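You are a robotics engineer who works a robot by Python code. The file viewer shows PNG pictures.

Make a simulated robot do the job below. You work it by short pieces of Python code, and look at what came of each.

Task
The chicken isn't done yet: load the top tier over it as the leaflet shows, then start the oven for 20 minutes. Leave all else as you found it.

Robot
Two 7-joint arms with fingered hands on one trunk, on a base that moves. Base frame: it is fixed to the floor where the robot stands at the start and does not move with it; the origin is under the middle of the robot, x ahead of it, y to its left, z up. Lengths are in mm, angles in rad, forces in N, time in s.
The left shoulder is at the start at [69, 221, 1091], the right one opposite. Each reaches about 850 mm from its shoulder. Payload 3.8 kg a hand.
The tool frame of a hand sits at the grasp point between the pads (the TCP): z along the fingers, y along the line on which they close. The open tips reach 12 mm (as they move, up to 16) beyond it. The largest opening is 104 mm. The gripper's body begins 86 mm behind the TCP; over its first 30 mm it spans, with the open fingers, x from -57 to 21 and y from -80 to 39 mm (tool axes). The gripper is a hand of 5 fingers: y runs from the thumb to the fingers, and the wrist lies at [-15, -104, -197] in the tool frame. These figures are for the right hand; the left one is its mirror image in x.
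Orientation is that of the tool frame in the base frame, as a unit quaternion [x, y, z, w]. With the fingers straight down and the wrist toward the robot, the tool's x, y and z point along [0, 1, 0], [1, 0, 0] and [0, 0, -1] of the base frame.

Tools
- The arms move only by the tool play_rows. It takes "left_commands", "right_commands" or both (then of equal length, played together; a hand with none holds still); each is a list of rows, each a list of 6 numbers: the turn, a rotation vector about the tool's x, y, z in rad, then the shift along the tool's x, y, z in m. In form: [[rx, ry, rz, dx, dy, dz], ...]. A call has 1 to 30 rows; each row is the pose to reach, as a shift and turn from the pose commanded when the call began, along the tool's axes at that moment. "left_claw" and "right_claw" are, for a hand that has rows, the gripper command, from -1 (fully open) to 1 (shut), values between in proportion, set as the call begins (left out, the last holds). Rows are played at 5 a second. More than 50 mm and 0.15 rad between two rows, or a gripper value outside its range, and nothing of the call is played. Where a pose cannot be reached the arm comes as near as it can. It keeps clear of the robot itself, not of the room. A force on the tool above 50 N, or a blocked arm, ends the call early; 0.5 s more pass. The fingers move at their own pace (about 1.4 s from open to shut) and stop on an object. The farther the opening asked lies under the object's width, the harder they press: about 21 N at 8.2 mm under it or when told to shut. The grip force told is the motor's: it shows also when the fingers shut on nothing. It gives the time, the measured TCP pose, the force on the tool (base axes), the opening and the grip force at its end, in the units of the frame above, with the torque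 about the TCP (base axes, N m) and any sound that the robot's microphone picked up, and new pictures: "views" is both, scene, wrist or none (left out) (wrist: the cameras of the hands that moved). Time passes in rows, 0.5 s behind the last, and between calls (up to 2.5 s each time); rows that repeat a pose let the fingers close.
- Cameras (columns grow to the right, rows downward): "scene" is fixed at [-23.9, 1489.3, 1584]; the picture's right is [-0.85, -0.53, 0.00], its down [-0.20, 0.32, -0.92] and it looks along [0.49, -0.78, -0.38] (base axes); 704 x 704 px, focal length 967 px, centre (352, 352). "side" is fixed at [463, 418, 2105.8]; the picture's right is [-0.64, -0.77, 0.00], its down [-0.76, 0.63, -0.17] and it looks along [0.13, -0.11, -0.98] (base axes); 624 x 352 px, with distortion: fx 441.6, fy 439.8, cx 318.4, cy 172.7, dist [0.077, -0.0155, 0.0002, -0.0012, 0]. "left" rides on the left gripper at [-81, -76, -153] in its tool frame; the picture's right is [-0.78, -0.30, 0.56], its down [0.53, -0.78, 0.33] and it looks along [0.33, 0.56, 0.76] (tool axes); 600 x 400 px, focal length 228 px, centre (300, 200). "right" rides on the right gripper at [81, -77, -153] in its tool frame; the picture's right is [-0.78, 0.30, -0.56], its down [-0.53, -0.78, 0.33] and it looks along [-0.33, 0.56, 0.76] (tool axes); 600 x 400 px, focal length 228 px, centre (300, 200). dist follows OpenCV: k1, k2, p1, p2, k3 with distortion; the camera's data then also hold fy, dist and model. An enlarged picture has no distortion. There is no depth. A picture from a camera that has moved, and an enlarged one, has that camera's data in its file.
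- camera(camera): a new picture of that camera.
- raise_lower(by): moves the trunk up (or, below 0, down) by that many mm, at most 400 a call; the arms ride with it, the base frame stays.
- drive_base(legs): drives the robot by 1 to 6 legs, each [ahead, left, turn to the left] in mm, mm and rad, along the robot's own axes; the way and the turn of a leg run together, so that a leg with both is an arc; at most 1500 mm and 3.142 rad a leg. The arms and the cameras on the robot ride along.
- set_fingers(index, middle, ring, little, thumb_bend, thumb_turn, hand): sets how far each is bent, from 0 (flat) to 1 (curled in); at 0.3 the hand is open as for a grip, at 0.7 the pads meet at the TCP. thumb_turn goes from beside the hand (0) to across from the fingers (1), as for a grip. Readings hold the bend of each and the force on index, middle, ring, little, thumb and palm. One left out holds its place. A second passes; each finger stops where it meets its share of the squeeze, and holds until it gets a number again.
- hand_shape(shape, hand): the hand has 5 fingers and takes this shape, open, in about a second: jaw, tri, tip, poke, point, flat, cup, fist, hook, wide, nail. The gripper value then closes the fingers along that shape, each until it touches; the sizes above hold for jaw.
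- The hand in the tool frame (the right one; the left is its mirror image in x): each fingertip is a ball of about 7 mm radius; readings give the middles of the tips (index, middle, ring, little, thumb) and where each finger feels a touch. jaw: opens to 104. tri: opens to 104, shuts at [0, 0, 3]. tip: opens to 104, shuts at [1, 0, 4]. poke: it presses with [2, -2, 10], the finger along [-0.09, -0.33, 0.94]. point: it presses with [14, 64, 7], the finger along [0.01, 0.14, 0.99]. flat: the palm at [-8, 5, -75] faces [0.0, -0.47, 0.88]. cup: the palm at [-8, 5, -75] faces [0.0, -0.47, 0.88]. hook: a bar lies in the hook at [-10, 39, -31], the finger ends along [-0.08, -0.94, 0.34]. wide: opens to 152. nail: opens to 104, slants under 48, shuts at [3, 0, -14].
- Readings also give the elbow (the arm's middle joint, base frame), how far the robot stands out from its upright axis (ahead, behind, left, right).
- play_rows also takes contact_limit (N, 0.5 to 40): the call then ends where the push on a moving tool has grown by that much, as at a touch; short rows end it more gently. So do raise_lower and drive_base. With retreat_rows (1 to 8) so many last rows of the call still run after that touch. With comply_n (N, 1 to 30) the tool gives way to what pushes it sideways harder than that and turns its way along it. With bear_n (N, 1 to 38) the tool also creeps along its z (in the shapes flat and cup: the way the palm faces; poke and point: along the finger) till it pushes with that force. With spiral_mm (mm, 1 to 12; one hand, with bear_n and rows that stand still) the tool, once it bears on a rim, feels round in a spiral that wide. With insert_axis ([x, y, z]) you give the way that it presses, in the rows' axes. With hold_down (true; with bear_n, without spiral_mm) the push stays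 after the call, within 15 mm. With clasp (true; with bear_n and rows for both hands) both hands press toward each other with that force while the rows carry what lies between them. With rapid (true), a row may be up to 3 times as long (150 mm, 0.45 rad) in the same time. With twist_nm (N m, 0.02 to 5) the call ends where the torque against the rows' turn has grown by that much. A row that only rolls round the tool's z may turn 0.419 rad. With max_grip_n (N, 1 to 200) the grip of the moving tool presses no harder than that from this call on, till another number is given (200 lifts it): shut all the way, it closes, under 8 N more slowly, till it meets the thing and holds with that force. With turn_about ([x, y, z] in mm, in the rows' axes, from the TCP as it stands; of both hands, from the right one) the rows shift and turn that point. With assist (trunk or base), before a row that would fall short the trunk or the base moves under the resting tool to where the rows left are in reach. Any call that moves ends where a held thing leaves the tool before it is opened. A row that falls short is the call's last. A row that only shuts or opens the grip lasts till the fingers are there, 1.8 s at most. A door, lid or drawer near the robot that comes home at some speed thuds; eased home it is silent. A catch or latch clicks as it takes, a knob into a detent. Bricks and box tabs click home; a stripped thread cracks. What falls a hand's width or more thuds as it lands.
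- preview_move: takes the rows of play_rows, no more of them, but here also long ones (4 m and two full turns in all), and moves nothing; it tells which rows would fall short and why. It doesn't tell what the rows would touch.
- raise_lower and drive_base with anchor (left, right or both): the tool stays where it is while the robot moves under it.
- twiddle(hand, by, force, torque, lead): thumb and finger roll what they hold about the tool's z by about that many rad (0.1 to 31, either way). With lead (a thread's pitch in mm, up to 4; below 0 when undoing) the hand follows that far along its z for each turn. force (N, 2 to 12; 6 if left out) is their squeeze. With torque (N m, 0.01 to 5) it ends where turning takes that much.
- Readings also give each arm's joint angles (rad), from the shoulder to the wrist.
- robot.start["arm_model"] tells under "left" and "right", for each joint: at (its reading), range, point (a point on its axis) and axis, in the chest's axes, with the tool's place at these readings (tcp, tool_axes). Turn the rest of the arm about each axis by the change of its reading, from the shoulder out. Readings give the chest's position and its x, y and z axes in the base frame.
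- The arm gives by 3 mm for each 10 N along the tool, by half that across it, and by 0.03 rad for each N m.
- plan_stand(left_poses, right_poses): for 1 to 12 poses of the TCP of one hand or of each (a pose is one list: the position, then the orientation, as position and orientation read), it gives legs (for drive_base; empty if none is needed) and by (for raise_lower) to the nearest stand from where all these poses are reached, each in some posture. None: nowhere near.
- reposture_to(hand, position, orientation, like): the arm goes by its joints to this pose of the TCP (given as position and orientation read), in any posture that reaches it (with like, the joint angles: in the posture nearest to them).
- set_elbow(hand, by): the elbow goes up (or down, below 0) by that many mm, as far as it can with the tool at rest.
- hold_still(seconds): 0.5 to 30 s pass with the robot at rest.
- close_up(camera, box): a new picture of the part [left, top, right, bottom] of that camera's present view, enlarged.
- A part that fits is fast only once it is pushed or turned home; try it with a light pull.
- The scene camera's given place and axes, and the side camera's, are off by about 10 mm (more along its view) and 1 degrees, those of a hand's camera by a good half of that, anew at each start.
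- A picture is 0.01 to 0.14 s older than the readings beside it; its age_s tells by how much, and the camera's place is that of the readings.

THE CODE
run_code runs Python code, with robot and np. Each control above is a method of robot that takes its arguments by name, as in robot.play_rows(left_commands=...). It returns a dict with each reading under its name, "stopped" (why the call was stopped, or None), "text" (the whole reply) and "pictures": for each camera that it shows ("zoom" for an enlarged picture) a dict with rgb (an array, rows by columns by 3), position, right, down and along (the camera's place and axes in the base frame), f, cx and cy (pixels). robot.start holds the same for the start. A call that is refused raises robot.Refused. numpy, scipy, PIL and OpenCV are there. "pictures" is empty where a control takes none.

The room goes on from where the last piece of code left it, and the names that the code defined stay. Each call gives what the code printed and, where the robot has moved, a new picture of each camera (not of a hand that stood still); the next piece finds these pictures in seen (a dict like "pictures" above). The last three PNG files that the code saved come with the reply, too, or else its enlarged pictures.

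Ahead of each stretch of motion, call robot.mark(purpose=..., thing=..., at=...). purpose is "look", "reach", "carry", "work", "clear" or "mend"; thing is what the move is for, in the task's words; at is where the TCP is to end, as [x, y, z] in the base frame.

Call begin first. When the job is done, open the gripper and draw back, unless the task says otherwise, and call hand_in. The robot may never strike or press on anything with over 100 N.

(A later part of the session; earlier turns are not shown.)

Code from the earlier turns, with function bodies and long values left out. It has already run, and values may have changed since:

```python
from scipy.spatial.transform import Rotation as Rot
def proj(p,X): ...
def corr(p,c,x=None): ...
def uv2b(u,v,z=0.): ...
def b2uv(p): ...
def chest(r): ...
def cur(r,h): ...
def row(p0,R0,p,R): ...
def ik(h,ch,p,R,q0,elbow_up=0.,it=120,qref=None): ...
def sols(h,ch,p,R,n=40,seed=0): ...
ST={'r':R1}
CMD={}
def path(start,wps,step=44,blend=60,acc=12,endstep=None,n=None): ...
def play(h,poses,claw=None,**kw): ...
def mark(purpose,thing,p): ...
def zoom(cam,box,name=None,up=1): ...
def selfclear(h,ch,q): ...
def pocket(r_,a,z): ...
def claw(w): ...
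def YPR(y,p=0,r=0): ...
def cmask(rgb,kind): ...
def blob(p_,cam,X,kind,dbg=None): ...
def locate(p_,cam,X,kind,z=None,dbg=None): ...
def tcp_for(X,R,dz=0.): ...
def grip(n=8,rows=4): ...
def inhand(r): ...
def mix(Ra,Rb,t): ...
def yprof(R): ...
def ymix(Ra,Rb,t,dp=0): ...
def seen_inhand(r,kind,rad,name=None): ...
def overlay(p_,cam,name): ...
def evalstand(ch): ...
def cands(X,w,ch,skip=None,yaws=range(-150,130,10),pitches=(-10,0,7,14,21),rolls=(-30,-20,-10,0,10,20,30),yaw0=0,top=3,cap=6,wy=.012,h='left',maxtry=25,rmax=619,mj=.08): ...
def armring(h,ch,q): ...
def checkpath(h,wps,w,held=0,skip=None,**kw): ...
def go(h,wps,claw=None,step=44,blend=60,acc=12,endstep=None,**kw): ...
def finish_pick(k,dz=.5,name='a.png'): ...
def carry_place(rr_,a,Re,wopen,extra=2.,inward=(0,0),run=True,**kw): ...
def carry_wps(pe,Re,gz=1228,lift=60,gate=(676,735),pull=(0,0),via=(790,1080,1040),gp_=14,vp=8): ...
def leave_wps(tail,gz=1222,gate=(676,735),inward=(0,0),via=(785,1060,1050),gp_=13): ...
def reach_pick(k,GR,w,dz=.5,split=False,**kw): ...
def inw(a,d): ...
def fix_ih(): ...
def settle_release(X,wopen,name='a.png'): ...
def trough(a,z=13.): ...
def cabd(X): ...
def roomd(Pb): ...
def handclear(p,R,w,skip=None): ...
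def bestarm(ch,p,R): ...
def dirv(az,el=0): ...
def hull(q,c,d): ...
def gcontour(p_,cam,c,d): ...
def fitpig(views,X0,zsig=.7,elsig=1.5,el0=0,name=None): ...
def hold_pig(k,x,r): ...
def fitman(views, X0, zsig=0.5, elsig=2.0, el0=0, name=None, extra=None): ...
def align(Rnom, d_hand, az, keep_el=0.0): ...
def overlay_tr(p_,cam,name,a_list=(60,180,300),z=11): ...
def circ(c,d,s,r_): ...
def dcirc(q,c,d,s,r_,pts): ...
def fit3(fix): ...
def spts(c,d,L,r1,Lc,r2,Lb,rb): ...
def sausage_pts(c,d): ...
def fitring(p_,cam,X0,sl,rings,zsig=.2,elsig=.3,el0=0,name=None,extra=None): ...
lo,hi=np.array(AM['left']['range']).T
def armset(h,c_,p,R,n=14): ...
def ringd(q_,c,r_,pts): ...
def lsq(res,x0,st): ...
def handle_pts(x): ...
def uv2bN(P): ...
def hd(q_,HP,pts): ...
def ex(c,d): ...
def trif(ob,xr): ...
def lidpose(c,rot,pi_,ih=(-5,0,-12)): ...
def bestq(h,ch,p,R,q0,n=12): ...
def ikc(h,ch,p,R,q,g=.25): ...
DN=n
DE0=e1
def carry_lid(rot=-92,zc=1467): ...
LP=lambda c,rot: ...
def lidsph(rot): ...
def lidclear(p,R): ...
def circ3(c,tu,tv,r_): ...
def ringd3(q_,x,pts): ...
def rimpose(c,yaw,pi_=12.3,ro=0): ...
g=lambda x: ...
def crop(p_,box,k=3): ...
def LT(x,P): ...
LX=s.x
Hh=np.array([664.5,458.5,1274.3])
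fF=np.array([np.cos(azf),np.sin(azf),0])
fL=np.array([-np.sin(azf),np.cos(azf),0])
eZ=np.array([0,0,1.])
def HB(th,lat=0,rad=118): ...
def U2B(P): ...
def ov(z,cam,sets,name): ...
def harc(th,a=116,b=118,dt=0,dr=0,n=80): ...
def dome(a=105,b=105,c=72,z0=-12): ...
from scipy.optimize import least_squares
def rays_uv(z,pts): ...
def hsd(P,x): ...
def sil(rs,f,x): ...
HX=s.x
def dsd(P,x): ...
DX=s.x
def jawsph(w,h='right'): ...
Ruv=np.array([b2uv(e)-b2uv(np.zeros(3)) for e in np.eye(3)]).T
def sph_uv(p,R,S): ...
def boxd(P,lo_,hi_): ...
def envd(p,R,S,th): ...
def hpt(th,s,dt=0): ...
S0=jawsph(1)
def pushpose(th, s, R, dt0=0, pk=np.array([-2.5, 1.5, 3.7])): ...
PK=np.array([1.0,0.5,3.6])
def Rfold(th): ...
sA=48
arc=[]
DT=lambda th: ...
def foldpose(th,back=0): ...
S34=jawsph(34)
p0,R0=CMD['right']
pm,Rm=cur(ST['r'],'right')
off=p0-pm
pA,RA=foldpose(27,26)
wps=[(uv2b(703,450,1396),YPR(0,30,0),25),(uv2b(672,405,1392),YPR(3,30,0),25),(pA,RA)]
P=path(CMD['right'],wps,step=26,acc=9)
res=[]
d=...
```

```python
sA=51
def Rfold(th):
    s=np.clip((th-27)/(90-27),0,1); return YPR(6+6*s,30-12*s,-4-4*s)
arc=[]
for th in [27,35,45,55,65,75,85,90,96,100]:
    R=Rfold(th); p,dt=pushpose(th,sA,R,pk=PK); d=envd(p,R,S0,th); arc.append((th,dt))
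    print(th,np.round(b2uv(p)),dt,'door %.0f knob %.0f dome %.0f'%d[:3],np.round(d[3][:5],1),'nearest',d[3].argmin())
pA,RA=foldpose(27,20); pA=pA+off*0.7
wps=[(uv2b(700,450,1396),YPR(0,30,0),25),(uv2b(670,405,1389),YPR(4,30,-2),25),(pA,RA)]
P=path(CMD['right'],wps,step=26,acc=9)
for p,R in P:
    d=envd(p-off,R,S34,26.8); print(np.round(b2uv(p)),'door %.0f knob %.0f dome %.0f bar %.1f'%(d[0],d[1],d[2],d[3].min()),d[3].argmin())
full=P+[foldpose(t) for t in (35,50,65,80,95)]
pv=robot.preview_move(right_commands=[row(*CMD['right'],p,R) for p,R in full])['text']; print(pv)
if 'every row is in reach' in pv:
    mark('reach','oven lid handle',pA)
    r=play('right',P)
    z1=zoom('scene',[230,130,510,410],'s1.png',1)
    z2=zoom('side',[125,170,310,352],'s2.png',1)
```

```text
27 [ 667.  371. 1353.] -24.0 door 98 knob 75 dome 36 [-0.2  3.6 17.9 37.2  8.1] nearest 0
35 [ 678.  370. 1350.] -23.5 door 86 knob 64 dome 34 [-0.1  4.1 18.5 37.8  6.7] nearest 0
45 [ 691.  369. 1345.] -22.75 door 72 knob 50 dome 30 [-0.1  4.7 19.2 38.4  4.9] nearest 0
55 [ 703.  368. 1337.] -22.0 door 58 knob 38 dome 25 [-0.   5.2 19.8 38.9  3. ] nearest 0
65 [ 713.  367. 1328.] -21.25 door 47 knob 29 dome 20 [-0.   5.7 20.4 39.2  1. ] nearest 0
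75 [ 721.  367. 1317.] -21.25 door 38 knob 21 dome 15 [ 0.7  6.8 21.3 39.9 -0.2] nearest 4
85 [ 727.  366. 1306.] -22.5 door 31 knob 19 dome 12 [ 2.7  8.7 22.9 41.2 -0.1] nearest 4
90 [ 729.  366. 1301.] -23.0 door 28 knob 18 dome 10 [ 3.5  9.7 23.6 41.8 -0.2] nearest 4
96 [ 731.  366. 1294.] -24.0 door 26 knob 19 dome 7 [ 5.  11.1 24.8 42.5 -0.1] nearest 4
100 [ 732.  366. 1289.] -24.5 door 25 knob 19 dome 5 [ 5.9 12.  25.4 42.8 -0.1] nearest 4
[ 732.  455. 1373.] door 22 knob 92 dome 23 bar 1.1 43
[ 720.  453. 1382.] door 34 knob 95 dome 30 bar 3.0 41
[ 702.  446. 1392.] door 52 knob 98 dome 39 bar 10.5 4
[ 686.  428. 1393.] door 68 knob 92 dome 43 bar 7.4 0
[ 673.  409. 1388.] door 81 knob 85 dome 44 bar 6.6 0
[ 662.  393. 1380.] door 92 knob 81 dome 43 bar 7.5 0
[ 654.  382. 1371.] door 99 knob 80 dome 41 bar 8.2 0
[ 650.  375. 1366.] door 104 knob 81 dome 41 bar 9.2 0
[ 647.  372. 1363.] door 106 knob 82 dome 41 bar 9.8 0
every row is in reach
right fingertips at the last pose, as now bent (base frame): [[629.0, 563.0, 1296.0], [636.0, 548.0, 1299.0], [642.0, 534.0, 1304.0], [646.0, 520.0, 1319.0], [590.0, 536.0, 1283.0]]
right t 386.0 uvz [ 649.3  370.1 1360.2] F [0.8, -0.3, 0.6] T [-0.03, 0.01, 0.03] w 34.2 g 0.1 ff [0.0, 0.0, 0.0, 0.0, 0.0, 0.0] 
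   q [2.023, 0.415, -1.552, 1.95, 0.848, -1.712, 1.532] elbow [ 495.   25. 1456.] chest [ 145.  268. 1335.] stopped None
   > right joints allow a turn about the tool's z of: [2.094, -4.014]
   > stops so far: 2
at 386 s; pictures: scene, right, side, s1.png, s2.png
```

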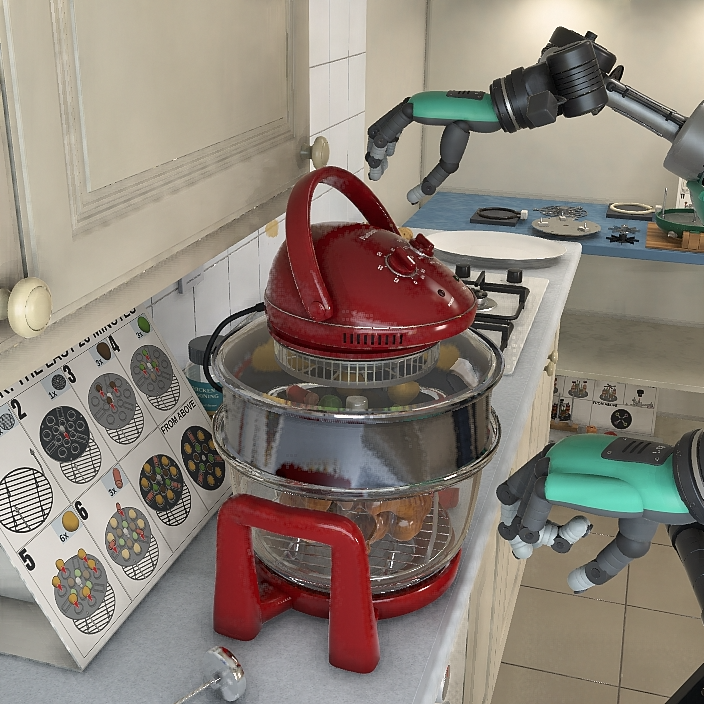

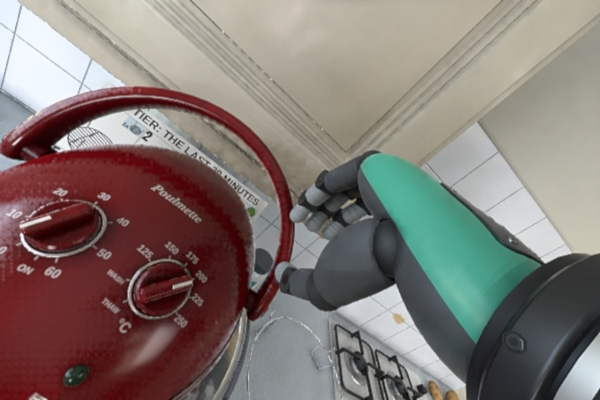

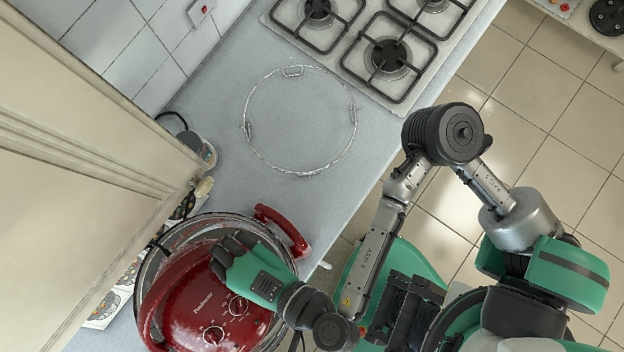

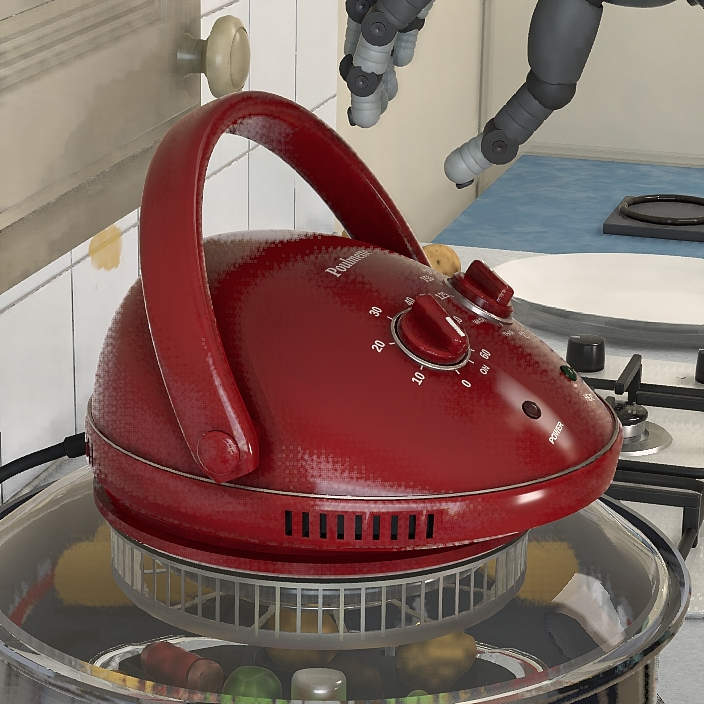

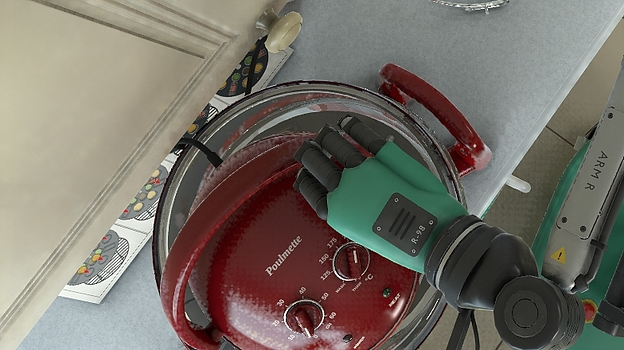

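```python
zr2=corr(zoom('right',[100,80,400,340],None,2),'right')
zdial_r=corr(zoom('right',[0,170,135,290],'s1.png',2),'right')
zs2=corr(zoom('scene',[300,150,440,290],None,1.5),'scene')
sets=[(harc(HX[0],a=HX[1],b=HX[2],dt=dt,dr=dr,n=120)+HX[5]*fL,c) for dt,dr,c in [(-13.6,0,(255,255,0)),(-10,5.3,(0,255,0)),(-10,-5.3,(0,255,255))]]
sets.append(([hpt(HX[0],sA,-d)[0] for d in np.arange(13.6,40,1)],(255,255,255)))
ov(zr2,'right',sets,'s0.png'); ov(zs2,'scene',sets,'s2.png')
```

```text
at 386 s; pictures: s1.png, s0.png, s2.png
```

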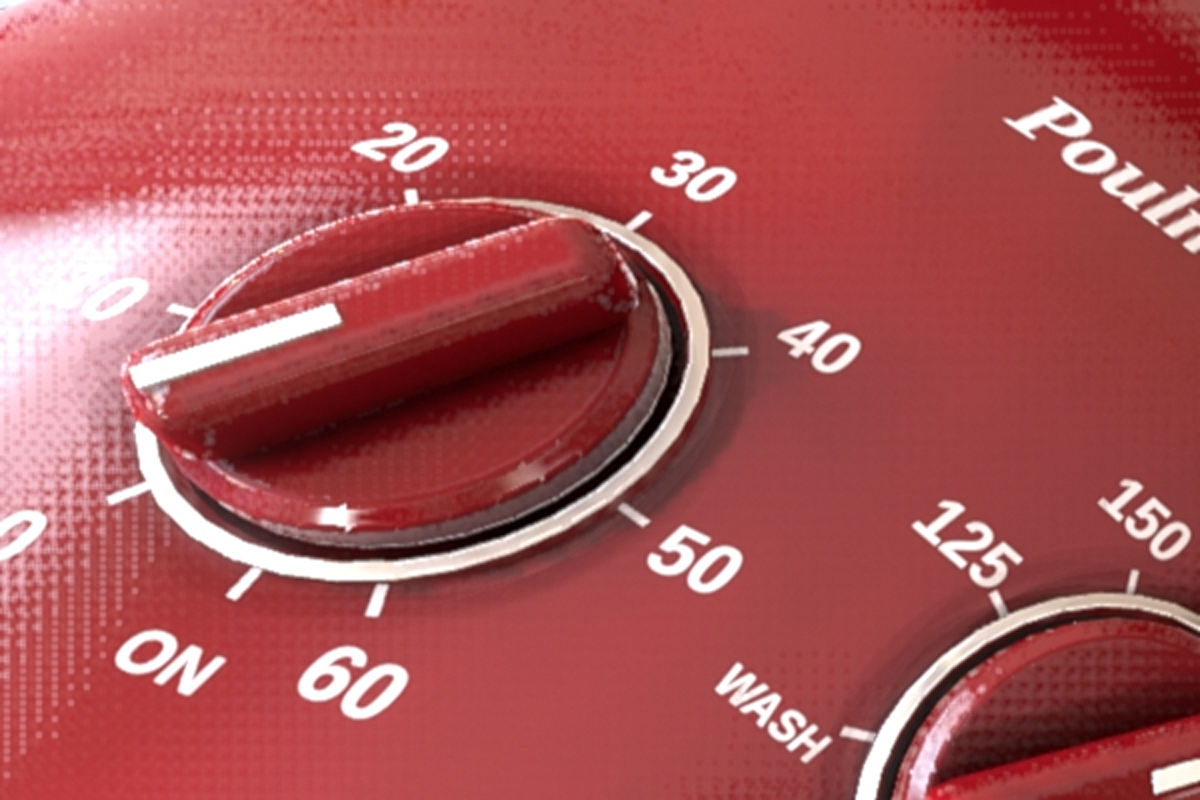

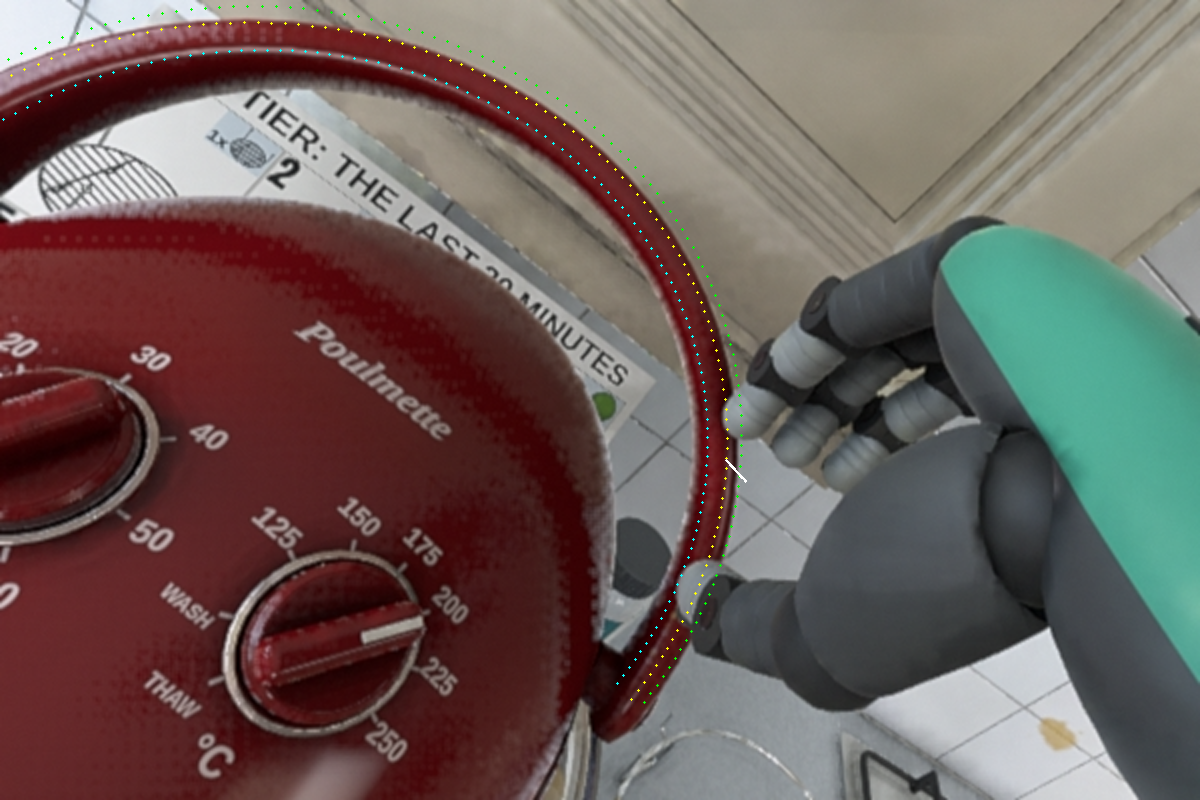

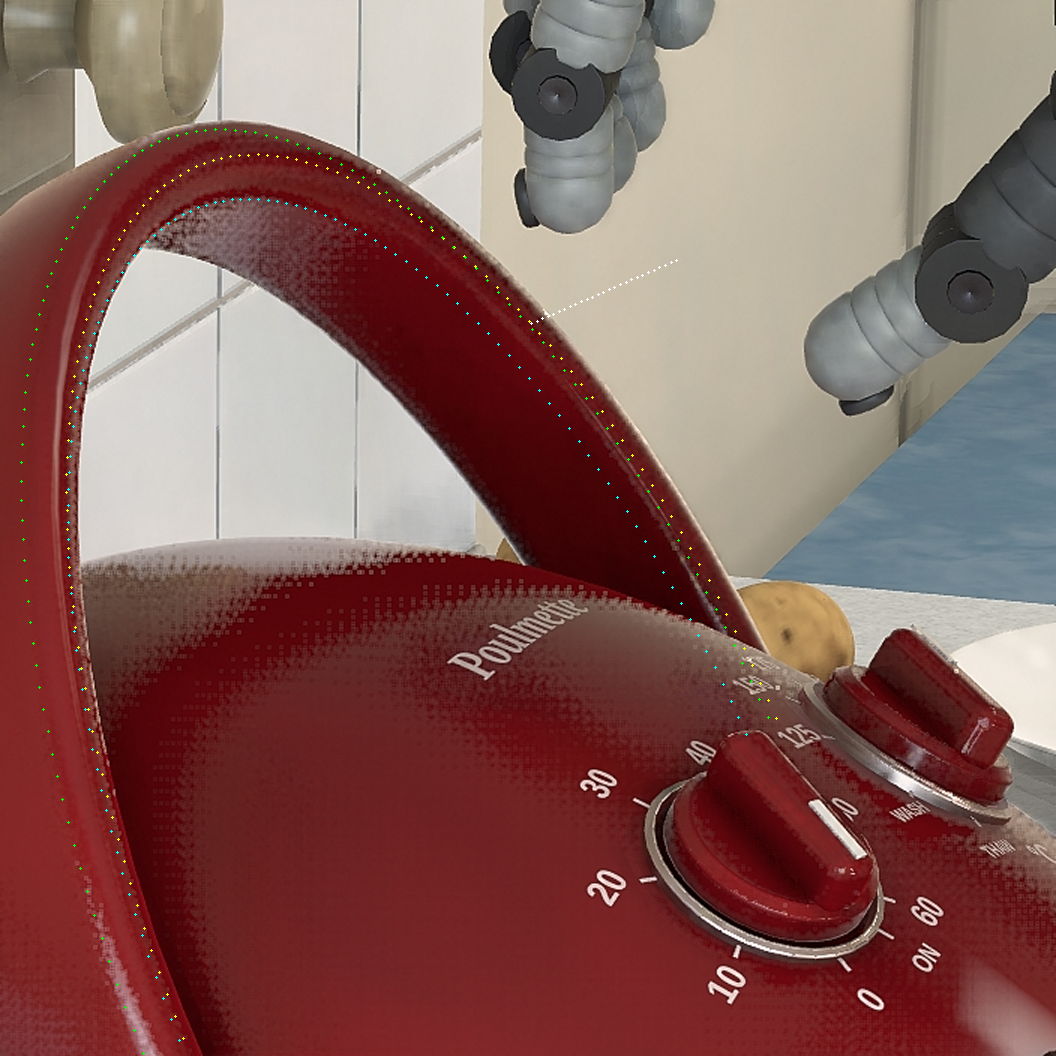

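```python
p0,R0=CMD['right']; pm,Rm=cur(ST['r'],'right'); off=p0-pm; print(b2uv(p0)-b2uv(pm))
P=[foldpose(27,b) for b in (17,12,7,2)]+[foldpose(t) for t in list(np.arange(30,83,4))+list(np.arange(85,100,2))]
P=[(p+off*0.8,R) for p,R in P]; print(len(P))
mark('work','oven lid handle',foldpose(90)[0])
r=play('right',P,claw=1,contact_limit=6)
print(r['text'])
z1=zoom('scene',[230,130,510,410],'s1.png',1)
z2=zoom('side',[125,170,310,352],'s2.png',1)
```

```text
[-2.059  1.824  2.883]
26
right t 392.2 uvz [ 731.9  366.1 1297. ] F [0.5, -0.3, 1.6] T [0.0, -0.02, -0.01] w 0.0 g 20.5 ff [0.0, 0.0, 0.1, 0.1, 0.0, 0.0] 
   q [1.895, 0.421, -1.609, 1.669, 0.909, -1.452, 1.253] elbow [ 506.   27. 1423.] chest [ 143.  269. 1337.] stopped stopped in row 26 (right hand): the force on the tool changed by as much as was asked; the commanded pose now lies on the row's line, as far along as the tool got
   > right joints allow a turn about the tool's z of: [1.745, -2.269]
   > heard: click
   > stops so far: 2
   > stopped in row 26 (right hand): the force on the tool changed by as much as was asked; the commanded pose now lies on the row's line, as far along as the tool got
time_s: 392.2
left_position: [174.8, 907.9, 1200.8]
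left_orientation: [0.724, 0.667, 0.117, 0.128]
left_ft_force: [0.1, -0.2, 0.4]
left_wrist_torque: [0.01, -0.01, -0.01]
left_grip_width: 29.1
left_gripper_force: 0.0
left_shape: tri
left_bend: [0.6, 0.6, 0.95, 0.96, 0.58, 1.0]
left_finger forces: [0.0, 0.0, 0.1, 0.0, 0.0, 0.1]
left_fingertips: [[-8.3, 21.1, 4.6], [8.3, 20.8, 4.0], [25.0, -6.8, -55.0], [36.0, -7.7, -61.7], [0.1, -21.7, 3.2]]
left_joint angles: [1.391, 2.063, -1.428, 1.833, 2.505, -0.906, -1.114]
left_elbow: [-221.6, 703.5, 1360.9]
right_position: [608.3, 547.5, 1297.0]
right_orientation: [0.521, 0.836, 0.1, 0.141]
right_ft_force: [0.5, -0.3, 1.6]
right_wrist_torque: [0.0, -0.02, -0.01]
right_grip_width: 0.0
right_gripper_force: 20.5
right_shape: jaw
right_bend: [0.7, 0.71, 0.71, 0.71, 0.7, 1.0]
right_finger forces: [0.0, 0.0, 0.1, 0.1, 0.0, 0.0]
right_fingertips: [[4.6, 4.7, 3.9], [-11.3, 5.2, 3.4], [-27.3, 3.8, 0.3], [-42.9, 6.1, -12.6], [-1.8, -0.2, 0.5]]
right_joint angles: [1.895, 0.421, -1.609, 1.669, 0.909, -1.452, 1.253]
right_elbow: [481.2, 160.2, 1422.6]
right joints allow a turn about the tool's z of: [1.745, -2.269]
trunk travel left (down, up): [-407.0, 49.0]
robot x, y, heading: [89.9, 310.7, 0.476]
stands out: [605.0, 392.0, 657.0, 375.0]
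chest position: [66.8, 297.3, 1336.8]
chest axes: [[0.8887, 0.4585, -0.0075], [-0.4585, 0.8887, -0.0001], [0.0066, 0.0035, 1.0]]
heard: click
stops so far: 2
stopped in row 26 (right hand): the force on the tool changed by as much as was asked; the commanded pose now lies on the row's line, as far along as the tool got
at 392 s; pictures: scene, right, side, s1.png, s2.png
```

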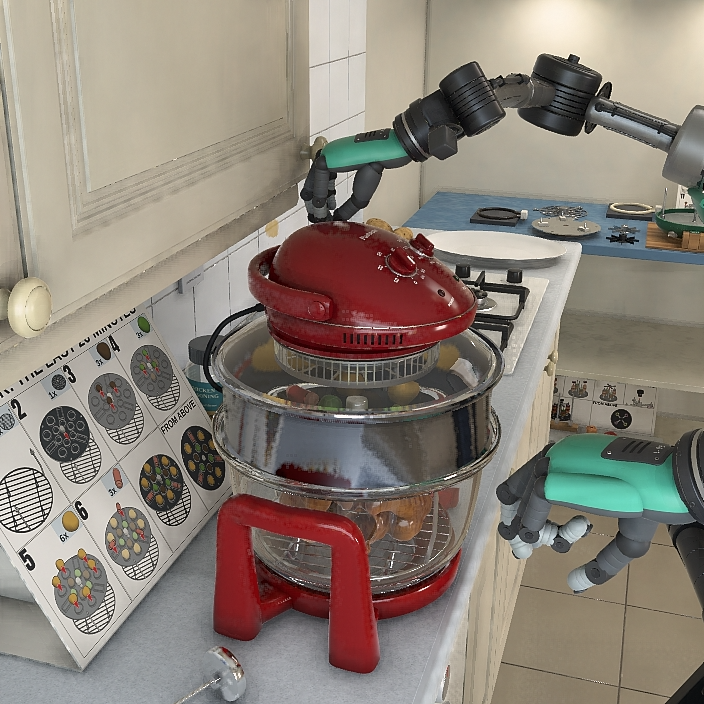

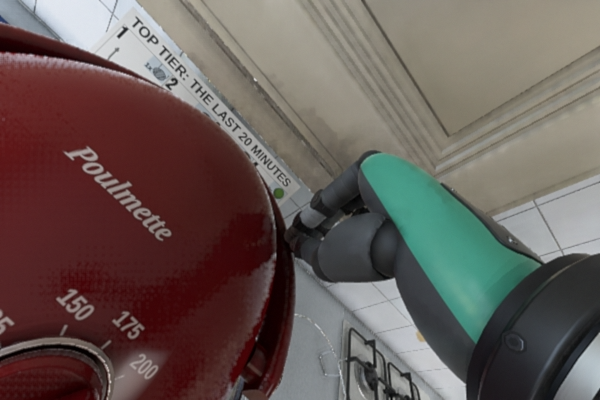

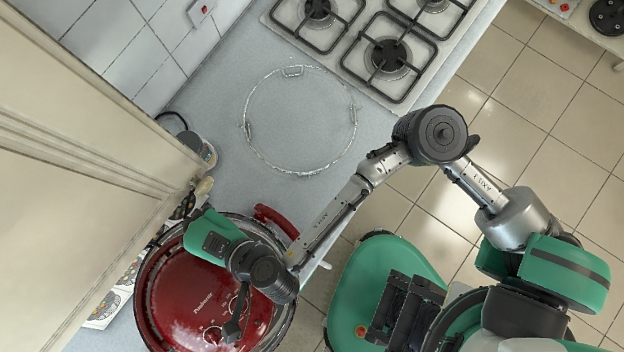

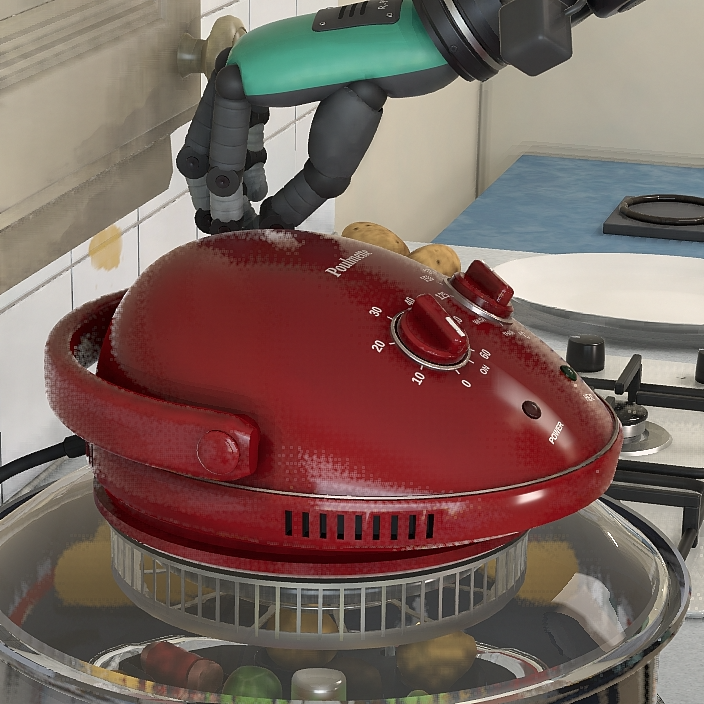

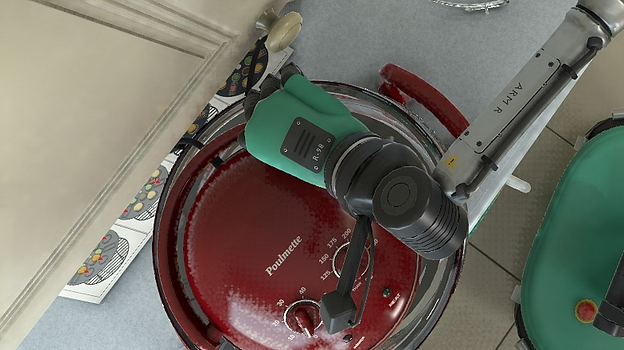

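```python
zs3=corr(zoom('scene',[235,215,365,345],None,1.5),'scene')
sets=[(harc(90,a=HX[1],b=HX[2],dt=dt,dr=dr,n=120)+HX[5]*fL,c) for dt,dr,c in [(-13.6,0,(255,255,0)),(13.6,3,(0,255,0)),(0,5.3,(0,255,255))]]
ov(zs3,'scene',sets,'s0.png')
zdial_s=corr(zoom('scene',[365,225,440,300],'s1.png',1.5),'scene')
zdial_t=corr(zoom('side',[185,318,245,352],'s2.png',2),'side')
```

```text
at 392 s; pictures: s0.png, s1.png, s2.png
```

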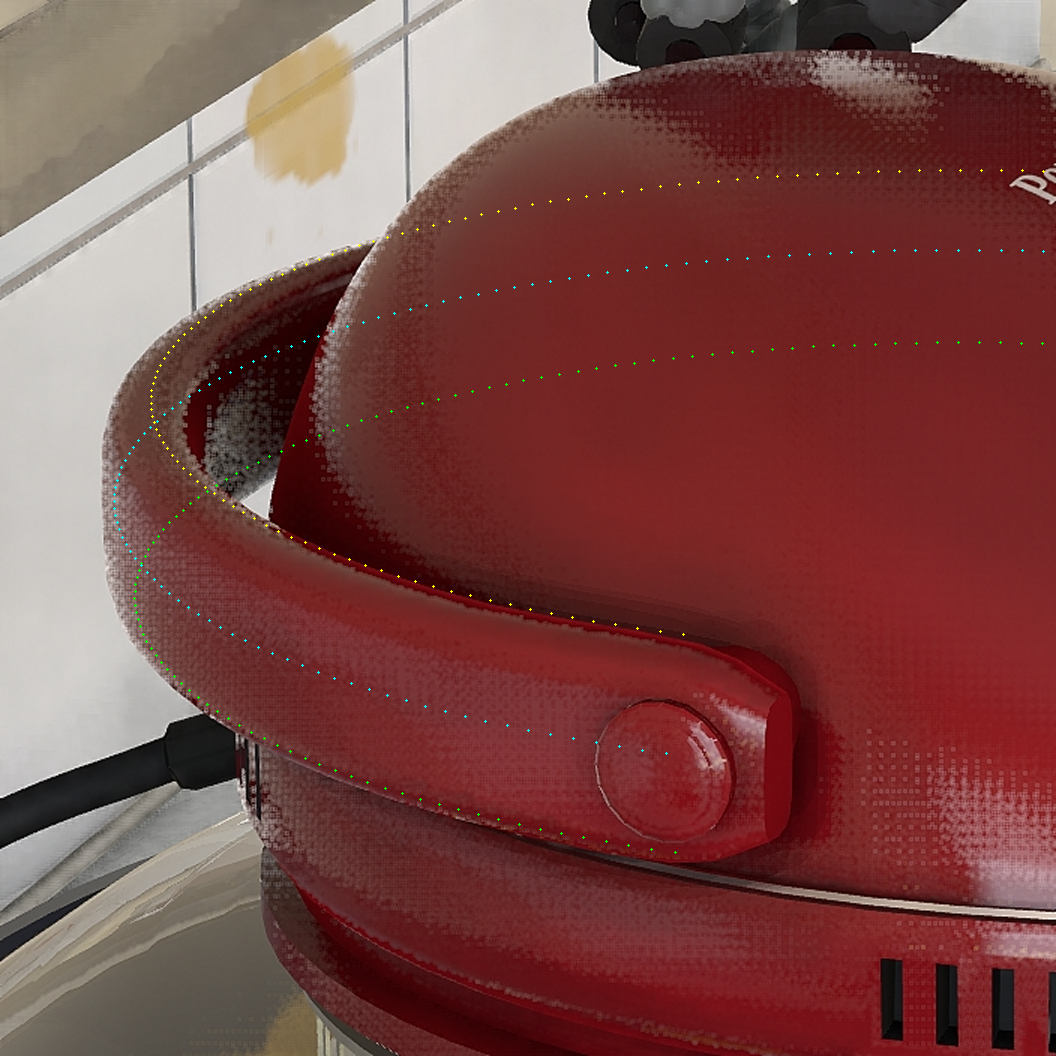

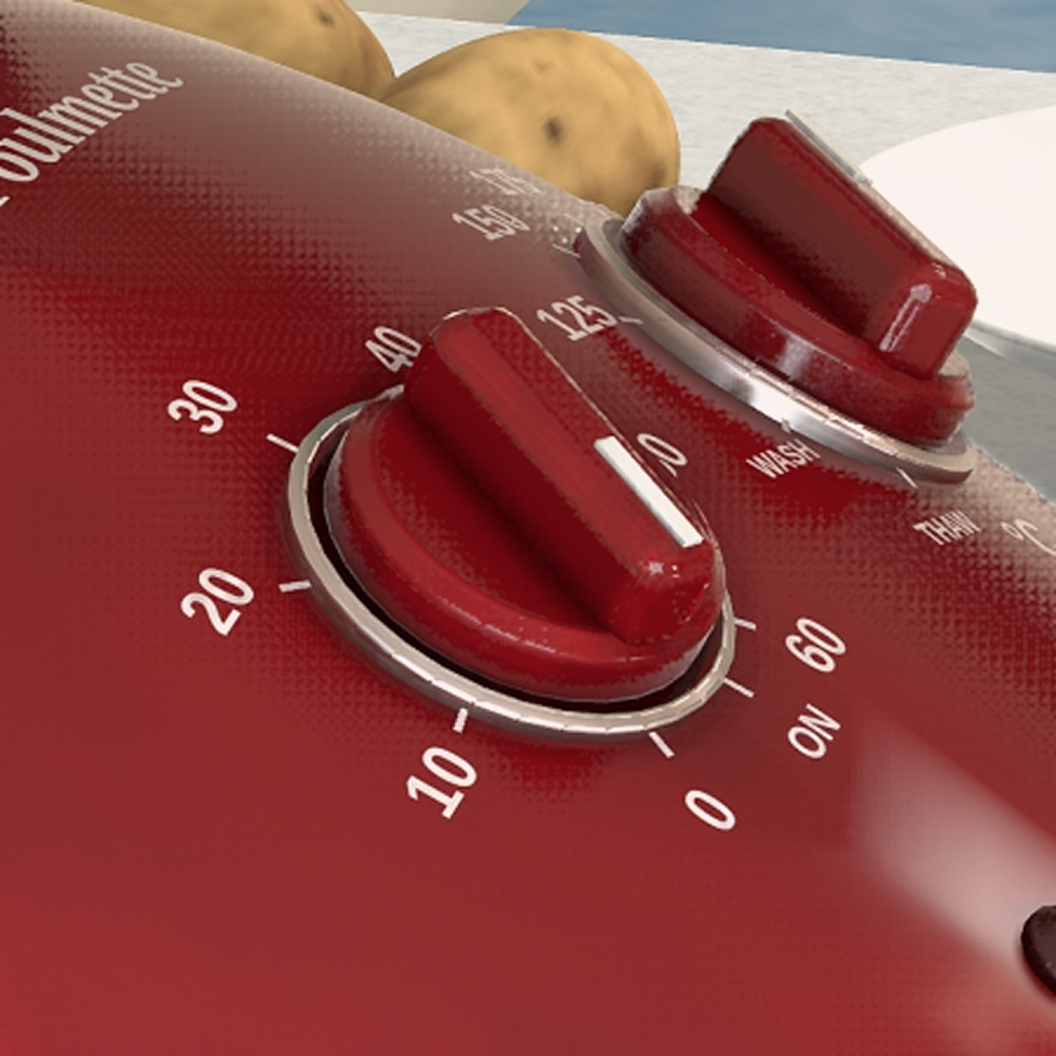

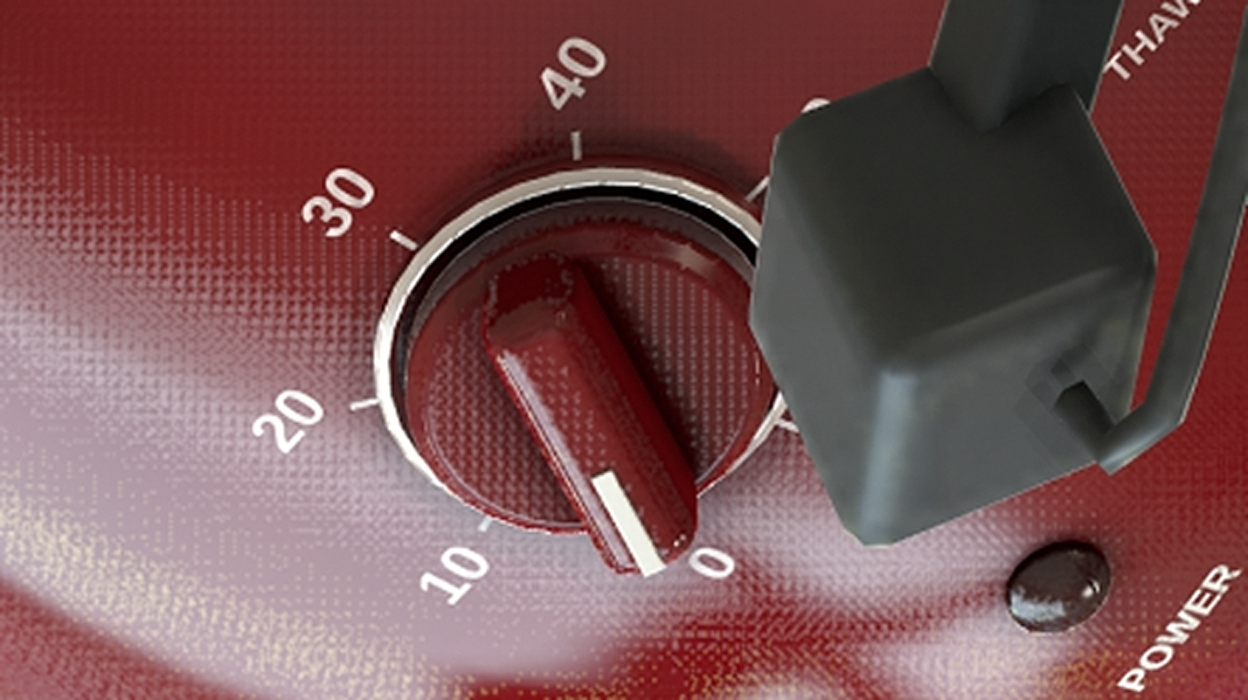

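```python
obs=[(zdial_s,{0:(661,744),10:(461,720),20:(295,586),30:(281,441),60:(745,624),'pi':(607,440),'po':(692,542)}),
     (zdial_r,{0:(128,493),10:(181,310),20:(411,196),30:(639,221),40:(730,352),50:(633,514),60:(377,600),'pi':(337,315),'po':(135,381)}),
     (zdial_t,{20:(365,404),30:(403,240),40:(577,145),'pi':(602,475),'po':(656,572)})]
Rz=Rot.from_euler('z',LX[3],degrees=True).as_matrix()
n0=Rz@DN; e00=Rz@DE0; e00-=n0*(e00@n0); e00/=np.linalg.norm(e00)
def dframe(x):
    Q=Rot.from_rotvec(x[3:6]).as_matrix(); n=Q@n0; e=Q@e00; return x[:3],n,e,np.cross(e,n)  # e2 = clockwise seen from outside
def dpt(x,ang,rad,h):
    c,n,e,e2=dframe(x); a=np.radians(ang); return c+rad*(np.cos(a)*e+np.sin(a)*e2)+h*n
def resd(x):
    out=[]
    for i,(z,o) in enumerate(obs):
        sh=x[12+3*i:15+3*i]
        for k,(px,py) in o.items():
            P=dpt(x,x[11],x[8],x[10]) if k=='pi' else dpt(x,x[11],x[9],x[10]) if k=='po' else dpt(x,k*x[7],x[6],0)
            Pb=U2B(P+sh); q=np.array(proj(z,Pb)[:2]); dist=(Pb-np.array(z['position']))@np.array(z['along'])
            out+=list((q-[px,py])*dist/z['f']/0.2)
        out+=list(sh/(0.6 if i==1 else 1.0))
    return np.array(out)
s=least_squares(resd,np.r_[609.6,494.6,1300.1,0,0,0,19.2,5,4,13,15.5,0,np.zeros(9)])
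XD=s.x; Dc,Dn,De,De2=dframe(XD); print(np.round(XD,2)); print('rms mm',np.sqrt(np.mean(s.fun**2))*0.2); print(np.round(Dc,1),np.round(Dn,3),np.round(De,3),np.round(De2,3))
Rb=Ruv.T
def dialR(ang,flip=1,tilt=0):
    a=np.radians(ang); d=np.cos(a)*De+np.sin(a)*De2   # bar direction
    z=-Dn; x=flip*d; y=np.cross(z,x)
    return Rb@np.column_stack([x,y,z])@Rot.from_euler('x',tilt,degrees=True).as_matrix()
for a in (0,50,100): print(a,yprof(dialR(a)))
ch=chest(ST['r'])
for h in ('right','left'):
    q=np.array(ST['r'][h+'_joint angles'])
    for a in (0,25,50,75,100,110):
        o=ikc(h,ch,U2B(Dc+14*Dn),dialR(a),q); print(h,a,[np.round(v,2) for v in o] if isinstance(o,tuple) else np.round(o,2))
        q=o[0] if isinstance(o,tuple) else o
```

```text
[ 609.76  494.69 1298.02    0.01   -0.02   -0.01   19.11    5.01    2.3    13.17   15.22    0.24   -0.12   -0.55    2.18    0.12   -0.12   -0.99   -0.2
    0.88    0.58]
rms mm 0.1413832848304256
[ 609.8  494.7 1298. ] [-0.434  0.234  0.87 ] [-0.74   0.458 -0.492] [0.514 0.857 0.025]
0 [ 59.063   1.452 -29.491]
50 [ 12.575  23.159 -18.842]
100 [-43.171  28.702   7.231]
right 0 [array([ 1.97,  0.08, -1.52,  1.56,  1.17, -1.39,  0.55]), np.float64(0.0), np.float64(0.0)]
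right 25 [array([ 1.99, -0.  , -1.58,  1.57,  1.  , -1.57,  1.03]), np.float64(0.0), np.float64(0.0)]
right 50 [array([ 2.  , -0.14, -1.62,  1.46,  0.94, -1.8 ,  1.42]), np.float64(0.0), np.float64(0.0)]
right 75 [array([ 2.  , -0.3 , -1.67,  1.24,  0.96, -1.99,  1.75]), np.float64(0.39), np.float64(0.0)]
right 100 [array([ 2.1 , -0.38, -1.86,  0.94,  1.25, -1.99,  2.09]), np.float64(57.98), np.float64(0.11)]
right 110 [array([ 2.12, -0.38, -1.95,  0.82,  1.38, -1.99,  2.21]), np.float64(93.31), np.float64(0.17)]
left 0 [array([ 0.12,  2.55,  0.14,  2.2 ,  2.72, -0.27,  1.55]), np.float64(81.72), np.float64(0.81)]
left 25 [array([0.09, 2.55, 0.07, 2.28, 2.54, 0.06, 1.3 ]), np.float64(65.85), np.float64(0.73)]
left 50 [array([0.02, 2.55, 0.11, 2.32, 2.84, 0.23, 0.25]), np.float64(33.43), np.float64(0.3)]
left 75 [array([-0.07,  2.54,  0.15,  2.24,  2.28,  0.12,  0.25]), np.float64(0.0), np.float64(0.0)]
left 100 [array([-0.44,  2.01,  0.62,  2.1 ,  2.28, -0.34, -0.45]), np.float64(0.0), np.float64(0.0)]
left 110 [array([-0.64,  1.97,  0.83,  2.03,  2.39, -0.48, -0.74]), np.float64(0.0), np.float64(0.0)]
at 392 s; pictures: none, as the robot has not moved
```

```python
print(type(ch), ch if not isinstance(ch,tuple) else [np.round(c,2) for c in ch])
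for h,angs in (('right',(-90,-45,0,90,100,105)),('left',(0,25,50,100,150,190))):
    for a in angs:
        S=sols(h,ch,U2B(Dc+14*Dn),dialR(a),n=30)
        print(h,a,len(S))
        S=sorted(S,key=lambda q:-min(np.min(np.array(q if not isinstance(q,tuple) else q[0])-lo),np.min(hi-np.array(q if not isinstance(q,tuple) else q[0]))))
        for q in S[:3]: print('    ',np.round(q if not isinstance(q,tuple) else q[0],2))
print(robot.start['arm_model']['left'] if False else [j['range'] for j in robot.start['arm_model']['left']['joints']] if 'joints' in robot.start['arm_model']['left'] else robot.start['arm_model']['left'].keys())
```

```text
<class 'tuple'> [array([  66.8,  297.3, 1336.8]), array([[ 0.89, -0.46,  0.01],
       [ 0.46,  0.89,  0.  ],
       [-0.01, -0.  ,  1.  ]])]
right -90 0
right -45 10
     [ 1.66 -0.05 -1.09  1.25 -1.88  1.64  2.66]
     [ 1.62 -0.07 -1.04  1.25  1.21 -1.67 -0.5 ]
     [ 1.78 -0.   -1.25  1.25 -1.7   1.52  2.68]
right 0 12
     [ 2.21  0.07 -1.77  1.56 -1.74  1.17 -2.53]
     [ 1.73  0.04 -1.28  1.56  0.94 -1.58  0.44]
     [ 2.36  0.02 -1.92  1.56  1.56 -1.03  0.63]
right 90 0
right 100 0
right 105 0
left 0 13
     [ 2.    0.89 -1.57  2.16 -1.99  1.64 -0.94]
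     [ 2.48  0.81 -2.08  2.16 -1.8   1.36 -0.84]
     [ 1.97  0.89 -1.54  2.16  1.14 -1.66  2.2 ]
left 25 15
     [ 2.53  0.96 -2.17  2.28 -2.02  1.12 -1.17]
     [ 1.69  1.04 -1.29  2.28 -2.2   1.47 -1.38]
     [ 1.32  0.93 -0.9   2.28 -2.33  1.63 -1.52]
left 50 15
     [ 2.59  1.11 -2.29  2.31 -2.12  0.8  -1.59]
     [ 1.52  1.18 -1.17  2.31 -2.19  1.13 -1.85]
     [ 1.19  1.09 -0.8   2.31 -2.25  1.25 -1.95]
left 100 19
     [-0.45  2.01  0.62  2.1   2.27 -0.34 -0.45]
     [ 0.87  1.02 -0.44  2.1   1.49 -1.02 -0.12]
     [ 0.7   0.6  -0.11  2.1   1.24 -1.4  -0.2 ]
left 150 16
     [ 1.14  0.84 -0.6   1.72  1.93 -1.43 -1.13]
     [ 1.09  0.77 -0.5   1.72  1.86 -1.49 -1.11]
     [ 2.33  1.   -2.15  1.72 -0.39  0.97  1.54]
left 190 14
     [ 2.23  0.78 -2.03  1.47 -0.46  1.41  1.04]
     [ 2.35  0.72 -2.22  1.47 -0.33  1.38  0.96]
     [ 1.54  0.76 -1.03  1.47 -1.02  1.71  1.37]
dict_keys(['at', 'range', 'point', 'axis', 'slides', 'tcp', 'tool_axes'])
at 392 s; pictures: none, as the robot has not moved
```

```python
def dpose(ang,h,dx=0,dy=0):
    R=dialR(ang); return U2B(Dc+h*Dn)+R@np.array([dx,dy,0]),R
pL,RL=CMD['left']; pR,RR=CMD['right']
preL=dpose(0,15.2+11+14)
wL=[(uv2b(440,720,1330),YPR(5,16,-8),70),(uv2b(535,555,1405),YPR(45,6,-24),40),(dpose(0,75)[0],dialR(0),20),preL]
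PL=path(CMD['left'],wL,step=44,acc=12,endstep=8)
print(len(PL))
rowsL=[row(pL,RL,p,R) for p,R in PL+[dpose(0,17)]+[dpose(a,17) for a in (20,40,60,80,100,112)]]
print(robot.preview_move(left_commands=rowsL)['text'])
q=np.array(ST['r']['left_joint angles'])
for p,R in PL+[dpose(a,17) for a in (0,20,40,60,80,100,112)]:
    o=ik('left',ch,p,R,q); q=o[0]; print(np.round(b2uv(p)),np.round(yprof(R)),np.round(q,2),np.round(o[1:],2))
```

```text
17
every row is in reach
left fingertips at the last pose, as now bent (base frame): [[459.0, 618.0, 1317.0], [469.0, 632.0, 1320.0], [431.0, 669.0, 1363.0], [433.0, 679.0, 1371.0], [435.0, 651.0, 1300.0]]
[ 412.  824. 1207.] [-19.  20.  -0.] [ 1.38  2.07 -1.4   1.86  2.49 -0.89 -1.06] [0. 0.]
[ 415.  811. 1222.] [-16.  20.  -1.] [ 1.35  2.1  -1.33  1.93  2.45 -0.85 -0.94] [0. 0.]
[ 420.  792. 1245.] [-11.  19.  -3.] [ 1.29  2.13 -1.23  2.01  2.39 -0.8  -0.75] [0.01 0.  ]
[ 427.  766. 1276.] [-5. 18. -5.] [ 1.21  2.18 -1.07  2.11  2.32 -0.76 -0.48] [0. 0.]
[ 436.  738. 1305.] [ 1. 17. -7.] [ 1.1   2.21 -0.88  2.19  2.24 -0.72 -0.19] [0. 0.]
[ 449.  708. 1330.] [  8.  16. -10.] [ 0.96  2.26 -0.67  2.25  2.17 -0.69  0.12] [0. 0.]
[ 463.  680. 1348.] [ 15.  15. -13.] [ 0.81  2.32 -0.47  2.29  2.12 -0.65  0.42] [0. 0.]
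[ 479.  652. 1361.] [ 22.  13. -16.] [ 0.66  2.4  -0.29  2.31  2.1  -0.61  0.69] [0. 0.]
[ 495.  624. 1374.] [ 29.  11. -18.] [ 0.54  2.52 -0.13  2.3   2.12 -0.59  0.94] [0. 0.]
[ 511.  596. 1386.] [ 35.   9. -21.] [ 0.44  2.55  0.04  2.27  2.07 -0.67  1.22] [0.01 0.  ]
[ 528.  569. 1396.] [ 42.   7. -23.] [ 0.33  2.55  0.22  2.23  2.   -0.78  1.47] [0. 0.]
[ 545.  546. 1393.] [ 48.   5. -25.] [ 0.19  2.55  0.37  2.19  1.92 -0.88  1.73] [0. 0.]
[ 561.  529. 1380.] [ 54.   3. -27.] [ 0.06  2.55  0.49  2.18  1.83 -0.95  1.95] [0. 0.]
[ 574.  516. 1366.] [ 58.   2. -29.] [-0.06  2.55  0.58  2.17  1.75 -1.01  2.12] [0.01 0.  ]
[ 584.  509. 1350.] [ 59.   1. -29.] [-0.15  2.55  0.64  2.16  1.68 -1.04  2.21] [0.01 0.  ]
[ 590.  505. 1338.] [ 59.   1. -29.] [-0.2   2.55  0.66  2.16  1.63 -1.04  2.26] [0.01 0.  ]
[ 592.  504. 1333.] [ 59.   1. -29.] [-0.22  2.55  0.67  2.16  1.61 -1.05  2.27] [0.01 0.  ]
[ 602.  499. 1313.] [ 59.   1. -29.] [-0.32  2.55  0.7   2.16  1.53 -1.06  2.34] [0.01 0.  ]
[ 602.  499. 1313.] [ 41.  11. -28.] [-0.28  2.43  0.63  2.26  1.29 -0.9   2.15] [0. 0.]
[ 602.  499. 1313.] [ 23.  20. -23.] [-0.24  2.31  0.54  2.31  1.09 -0.71  1.9 ] [0. 0.]
[ 602.  499. 1313.] [  2.  26. -14.] [-0.2   2.23  0.43  2.3   1.02 -0.44  1.57] [0. 0.]
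[ 602.  499. 1313.] [-20.  29.  -4.] [-0.11  2.36  0.23  2.22  1.11 -0.03  1.22] [0. 0.]
[ 602.  499. 1313.] [-43.  29.   7.] [-0.13  2.55  0.1   2.1   0.98  0.39  1.14] [0.01 0.  ]
[ 602.  499. 1313.] [-57.  27.  13.] [-0.18  2.55  0.12  2.02  0.8   0.54  1.14] [0.01 0.  ]
at 392 s; pictures: scene, side
```

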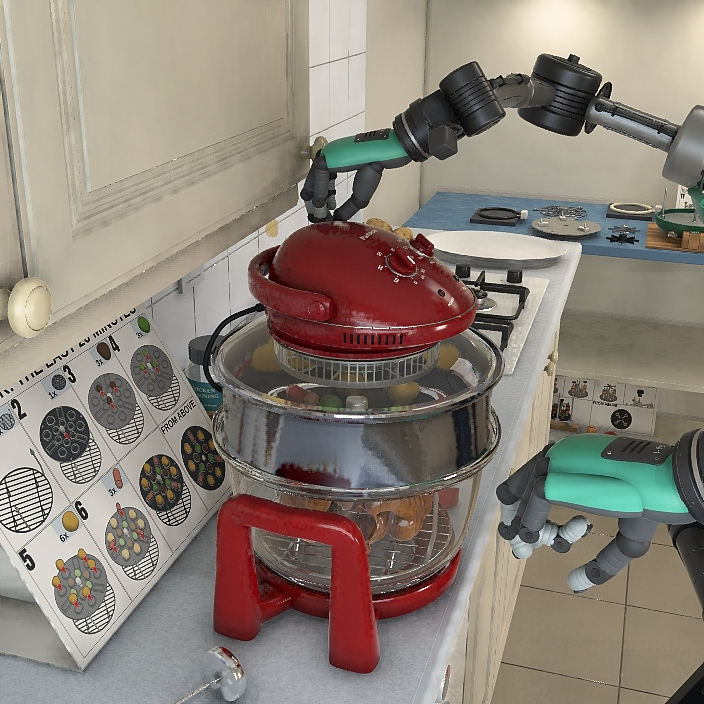

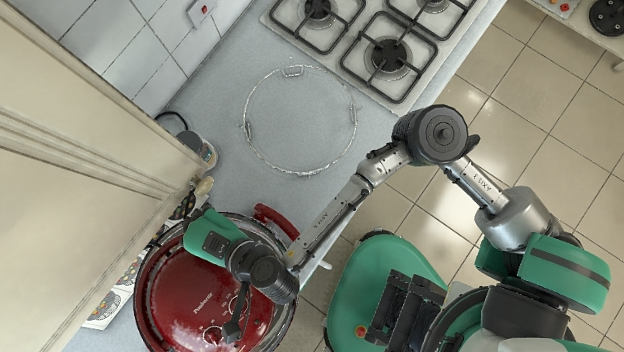

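```python
parkR=(uv2b(470,110,1320),YPR(22,20,0))
wR=[(uv2b(712,364,1338),YPR(12,24,-8),25),(uv2b(620,300,1360),YPR(15,22,-4),60),parkR]
PR=path(CMD['right'],wR,step=44,acc=10)
for p,R in PR[:9]:
    d=envd(p,R,S0,90); print(np.round(b2uv(p)),'door %.0f knob %.0f dome %.0f bar %.1f'%(d[0],d[1],d[2],d[3].min()))
ok=checkpath('right',wR,0)
if ok:
    mark('clear','oven lid handle',parkR[0])
    r=play('right',PR)
    z1=zoom('scene',[230,130,510,410],'s1.png',1)
```

```text
[ 728.  366. 1305.] door 29 knob 18 dome 12 bar 3.8
[ 720.  365. 1321.] door 39 knob 21 dome 19 bar 20.0
[ 701.  356. 1339.] door 59 knob 32 dome 34 bar 37.8
[ 671.  336. 1348.] door 88 knob 55 dome 51 bar 47.5
[ 638.  310. 1354.] door 122 knob 87 dome 76 bar 63.8
[ 606.  280. 1354.] door 152 knob 118 dome 104 bar 85.5
[ 579.  248. 1349.] door 180 knob 150 dome 135 bar 115.8
[ 553.  215. 1342.] door 211 knob 186 dome 168 bar 151.0
[ 529.  184. 1336.] door 242 knob 220 dome 200 bar 184.3
{'counter': (388, 0), 'cab': (26, 0), 'knobs': (22, 0), 'ring': (119, 0), 'items': (167, 0), 'handleL': (328, 0), 'sill': (971, 0), 'self': (63, 6), 'armcab': (1, 0), 'armring': (226, 0), 'ik': (-168, 12)}
13 rows: right hand would fall short: row 8, 9, 10, 11, 12, 13 (row 8: joint 4 at its end (1 is at the shoulder); short by 26.0 mm and 0.017 rad; the last pose is in reach with the trunk moved by -100.0 mm; with assist the robot looks for a place from which the rows are in reach)
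at 392 s; pictures: scene, side
```

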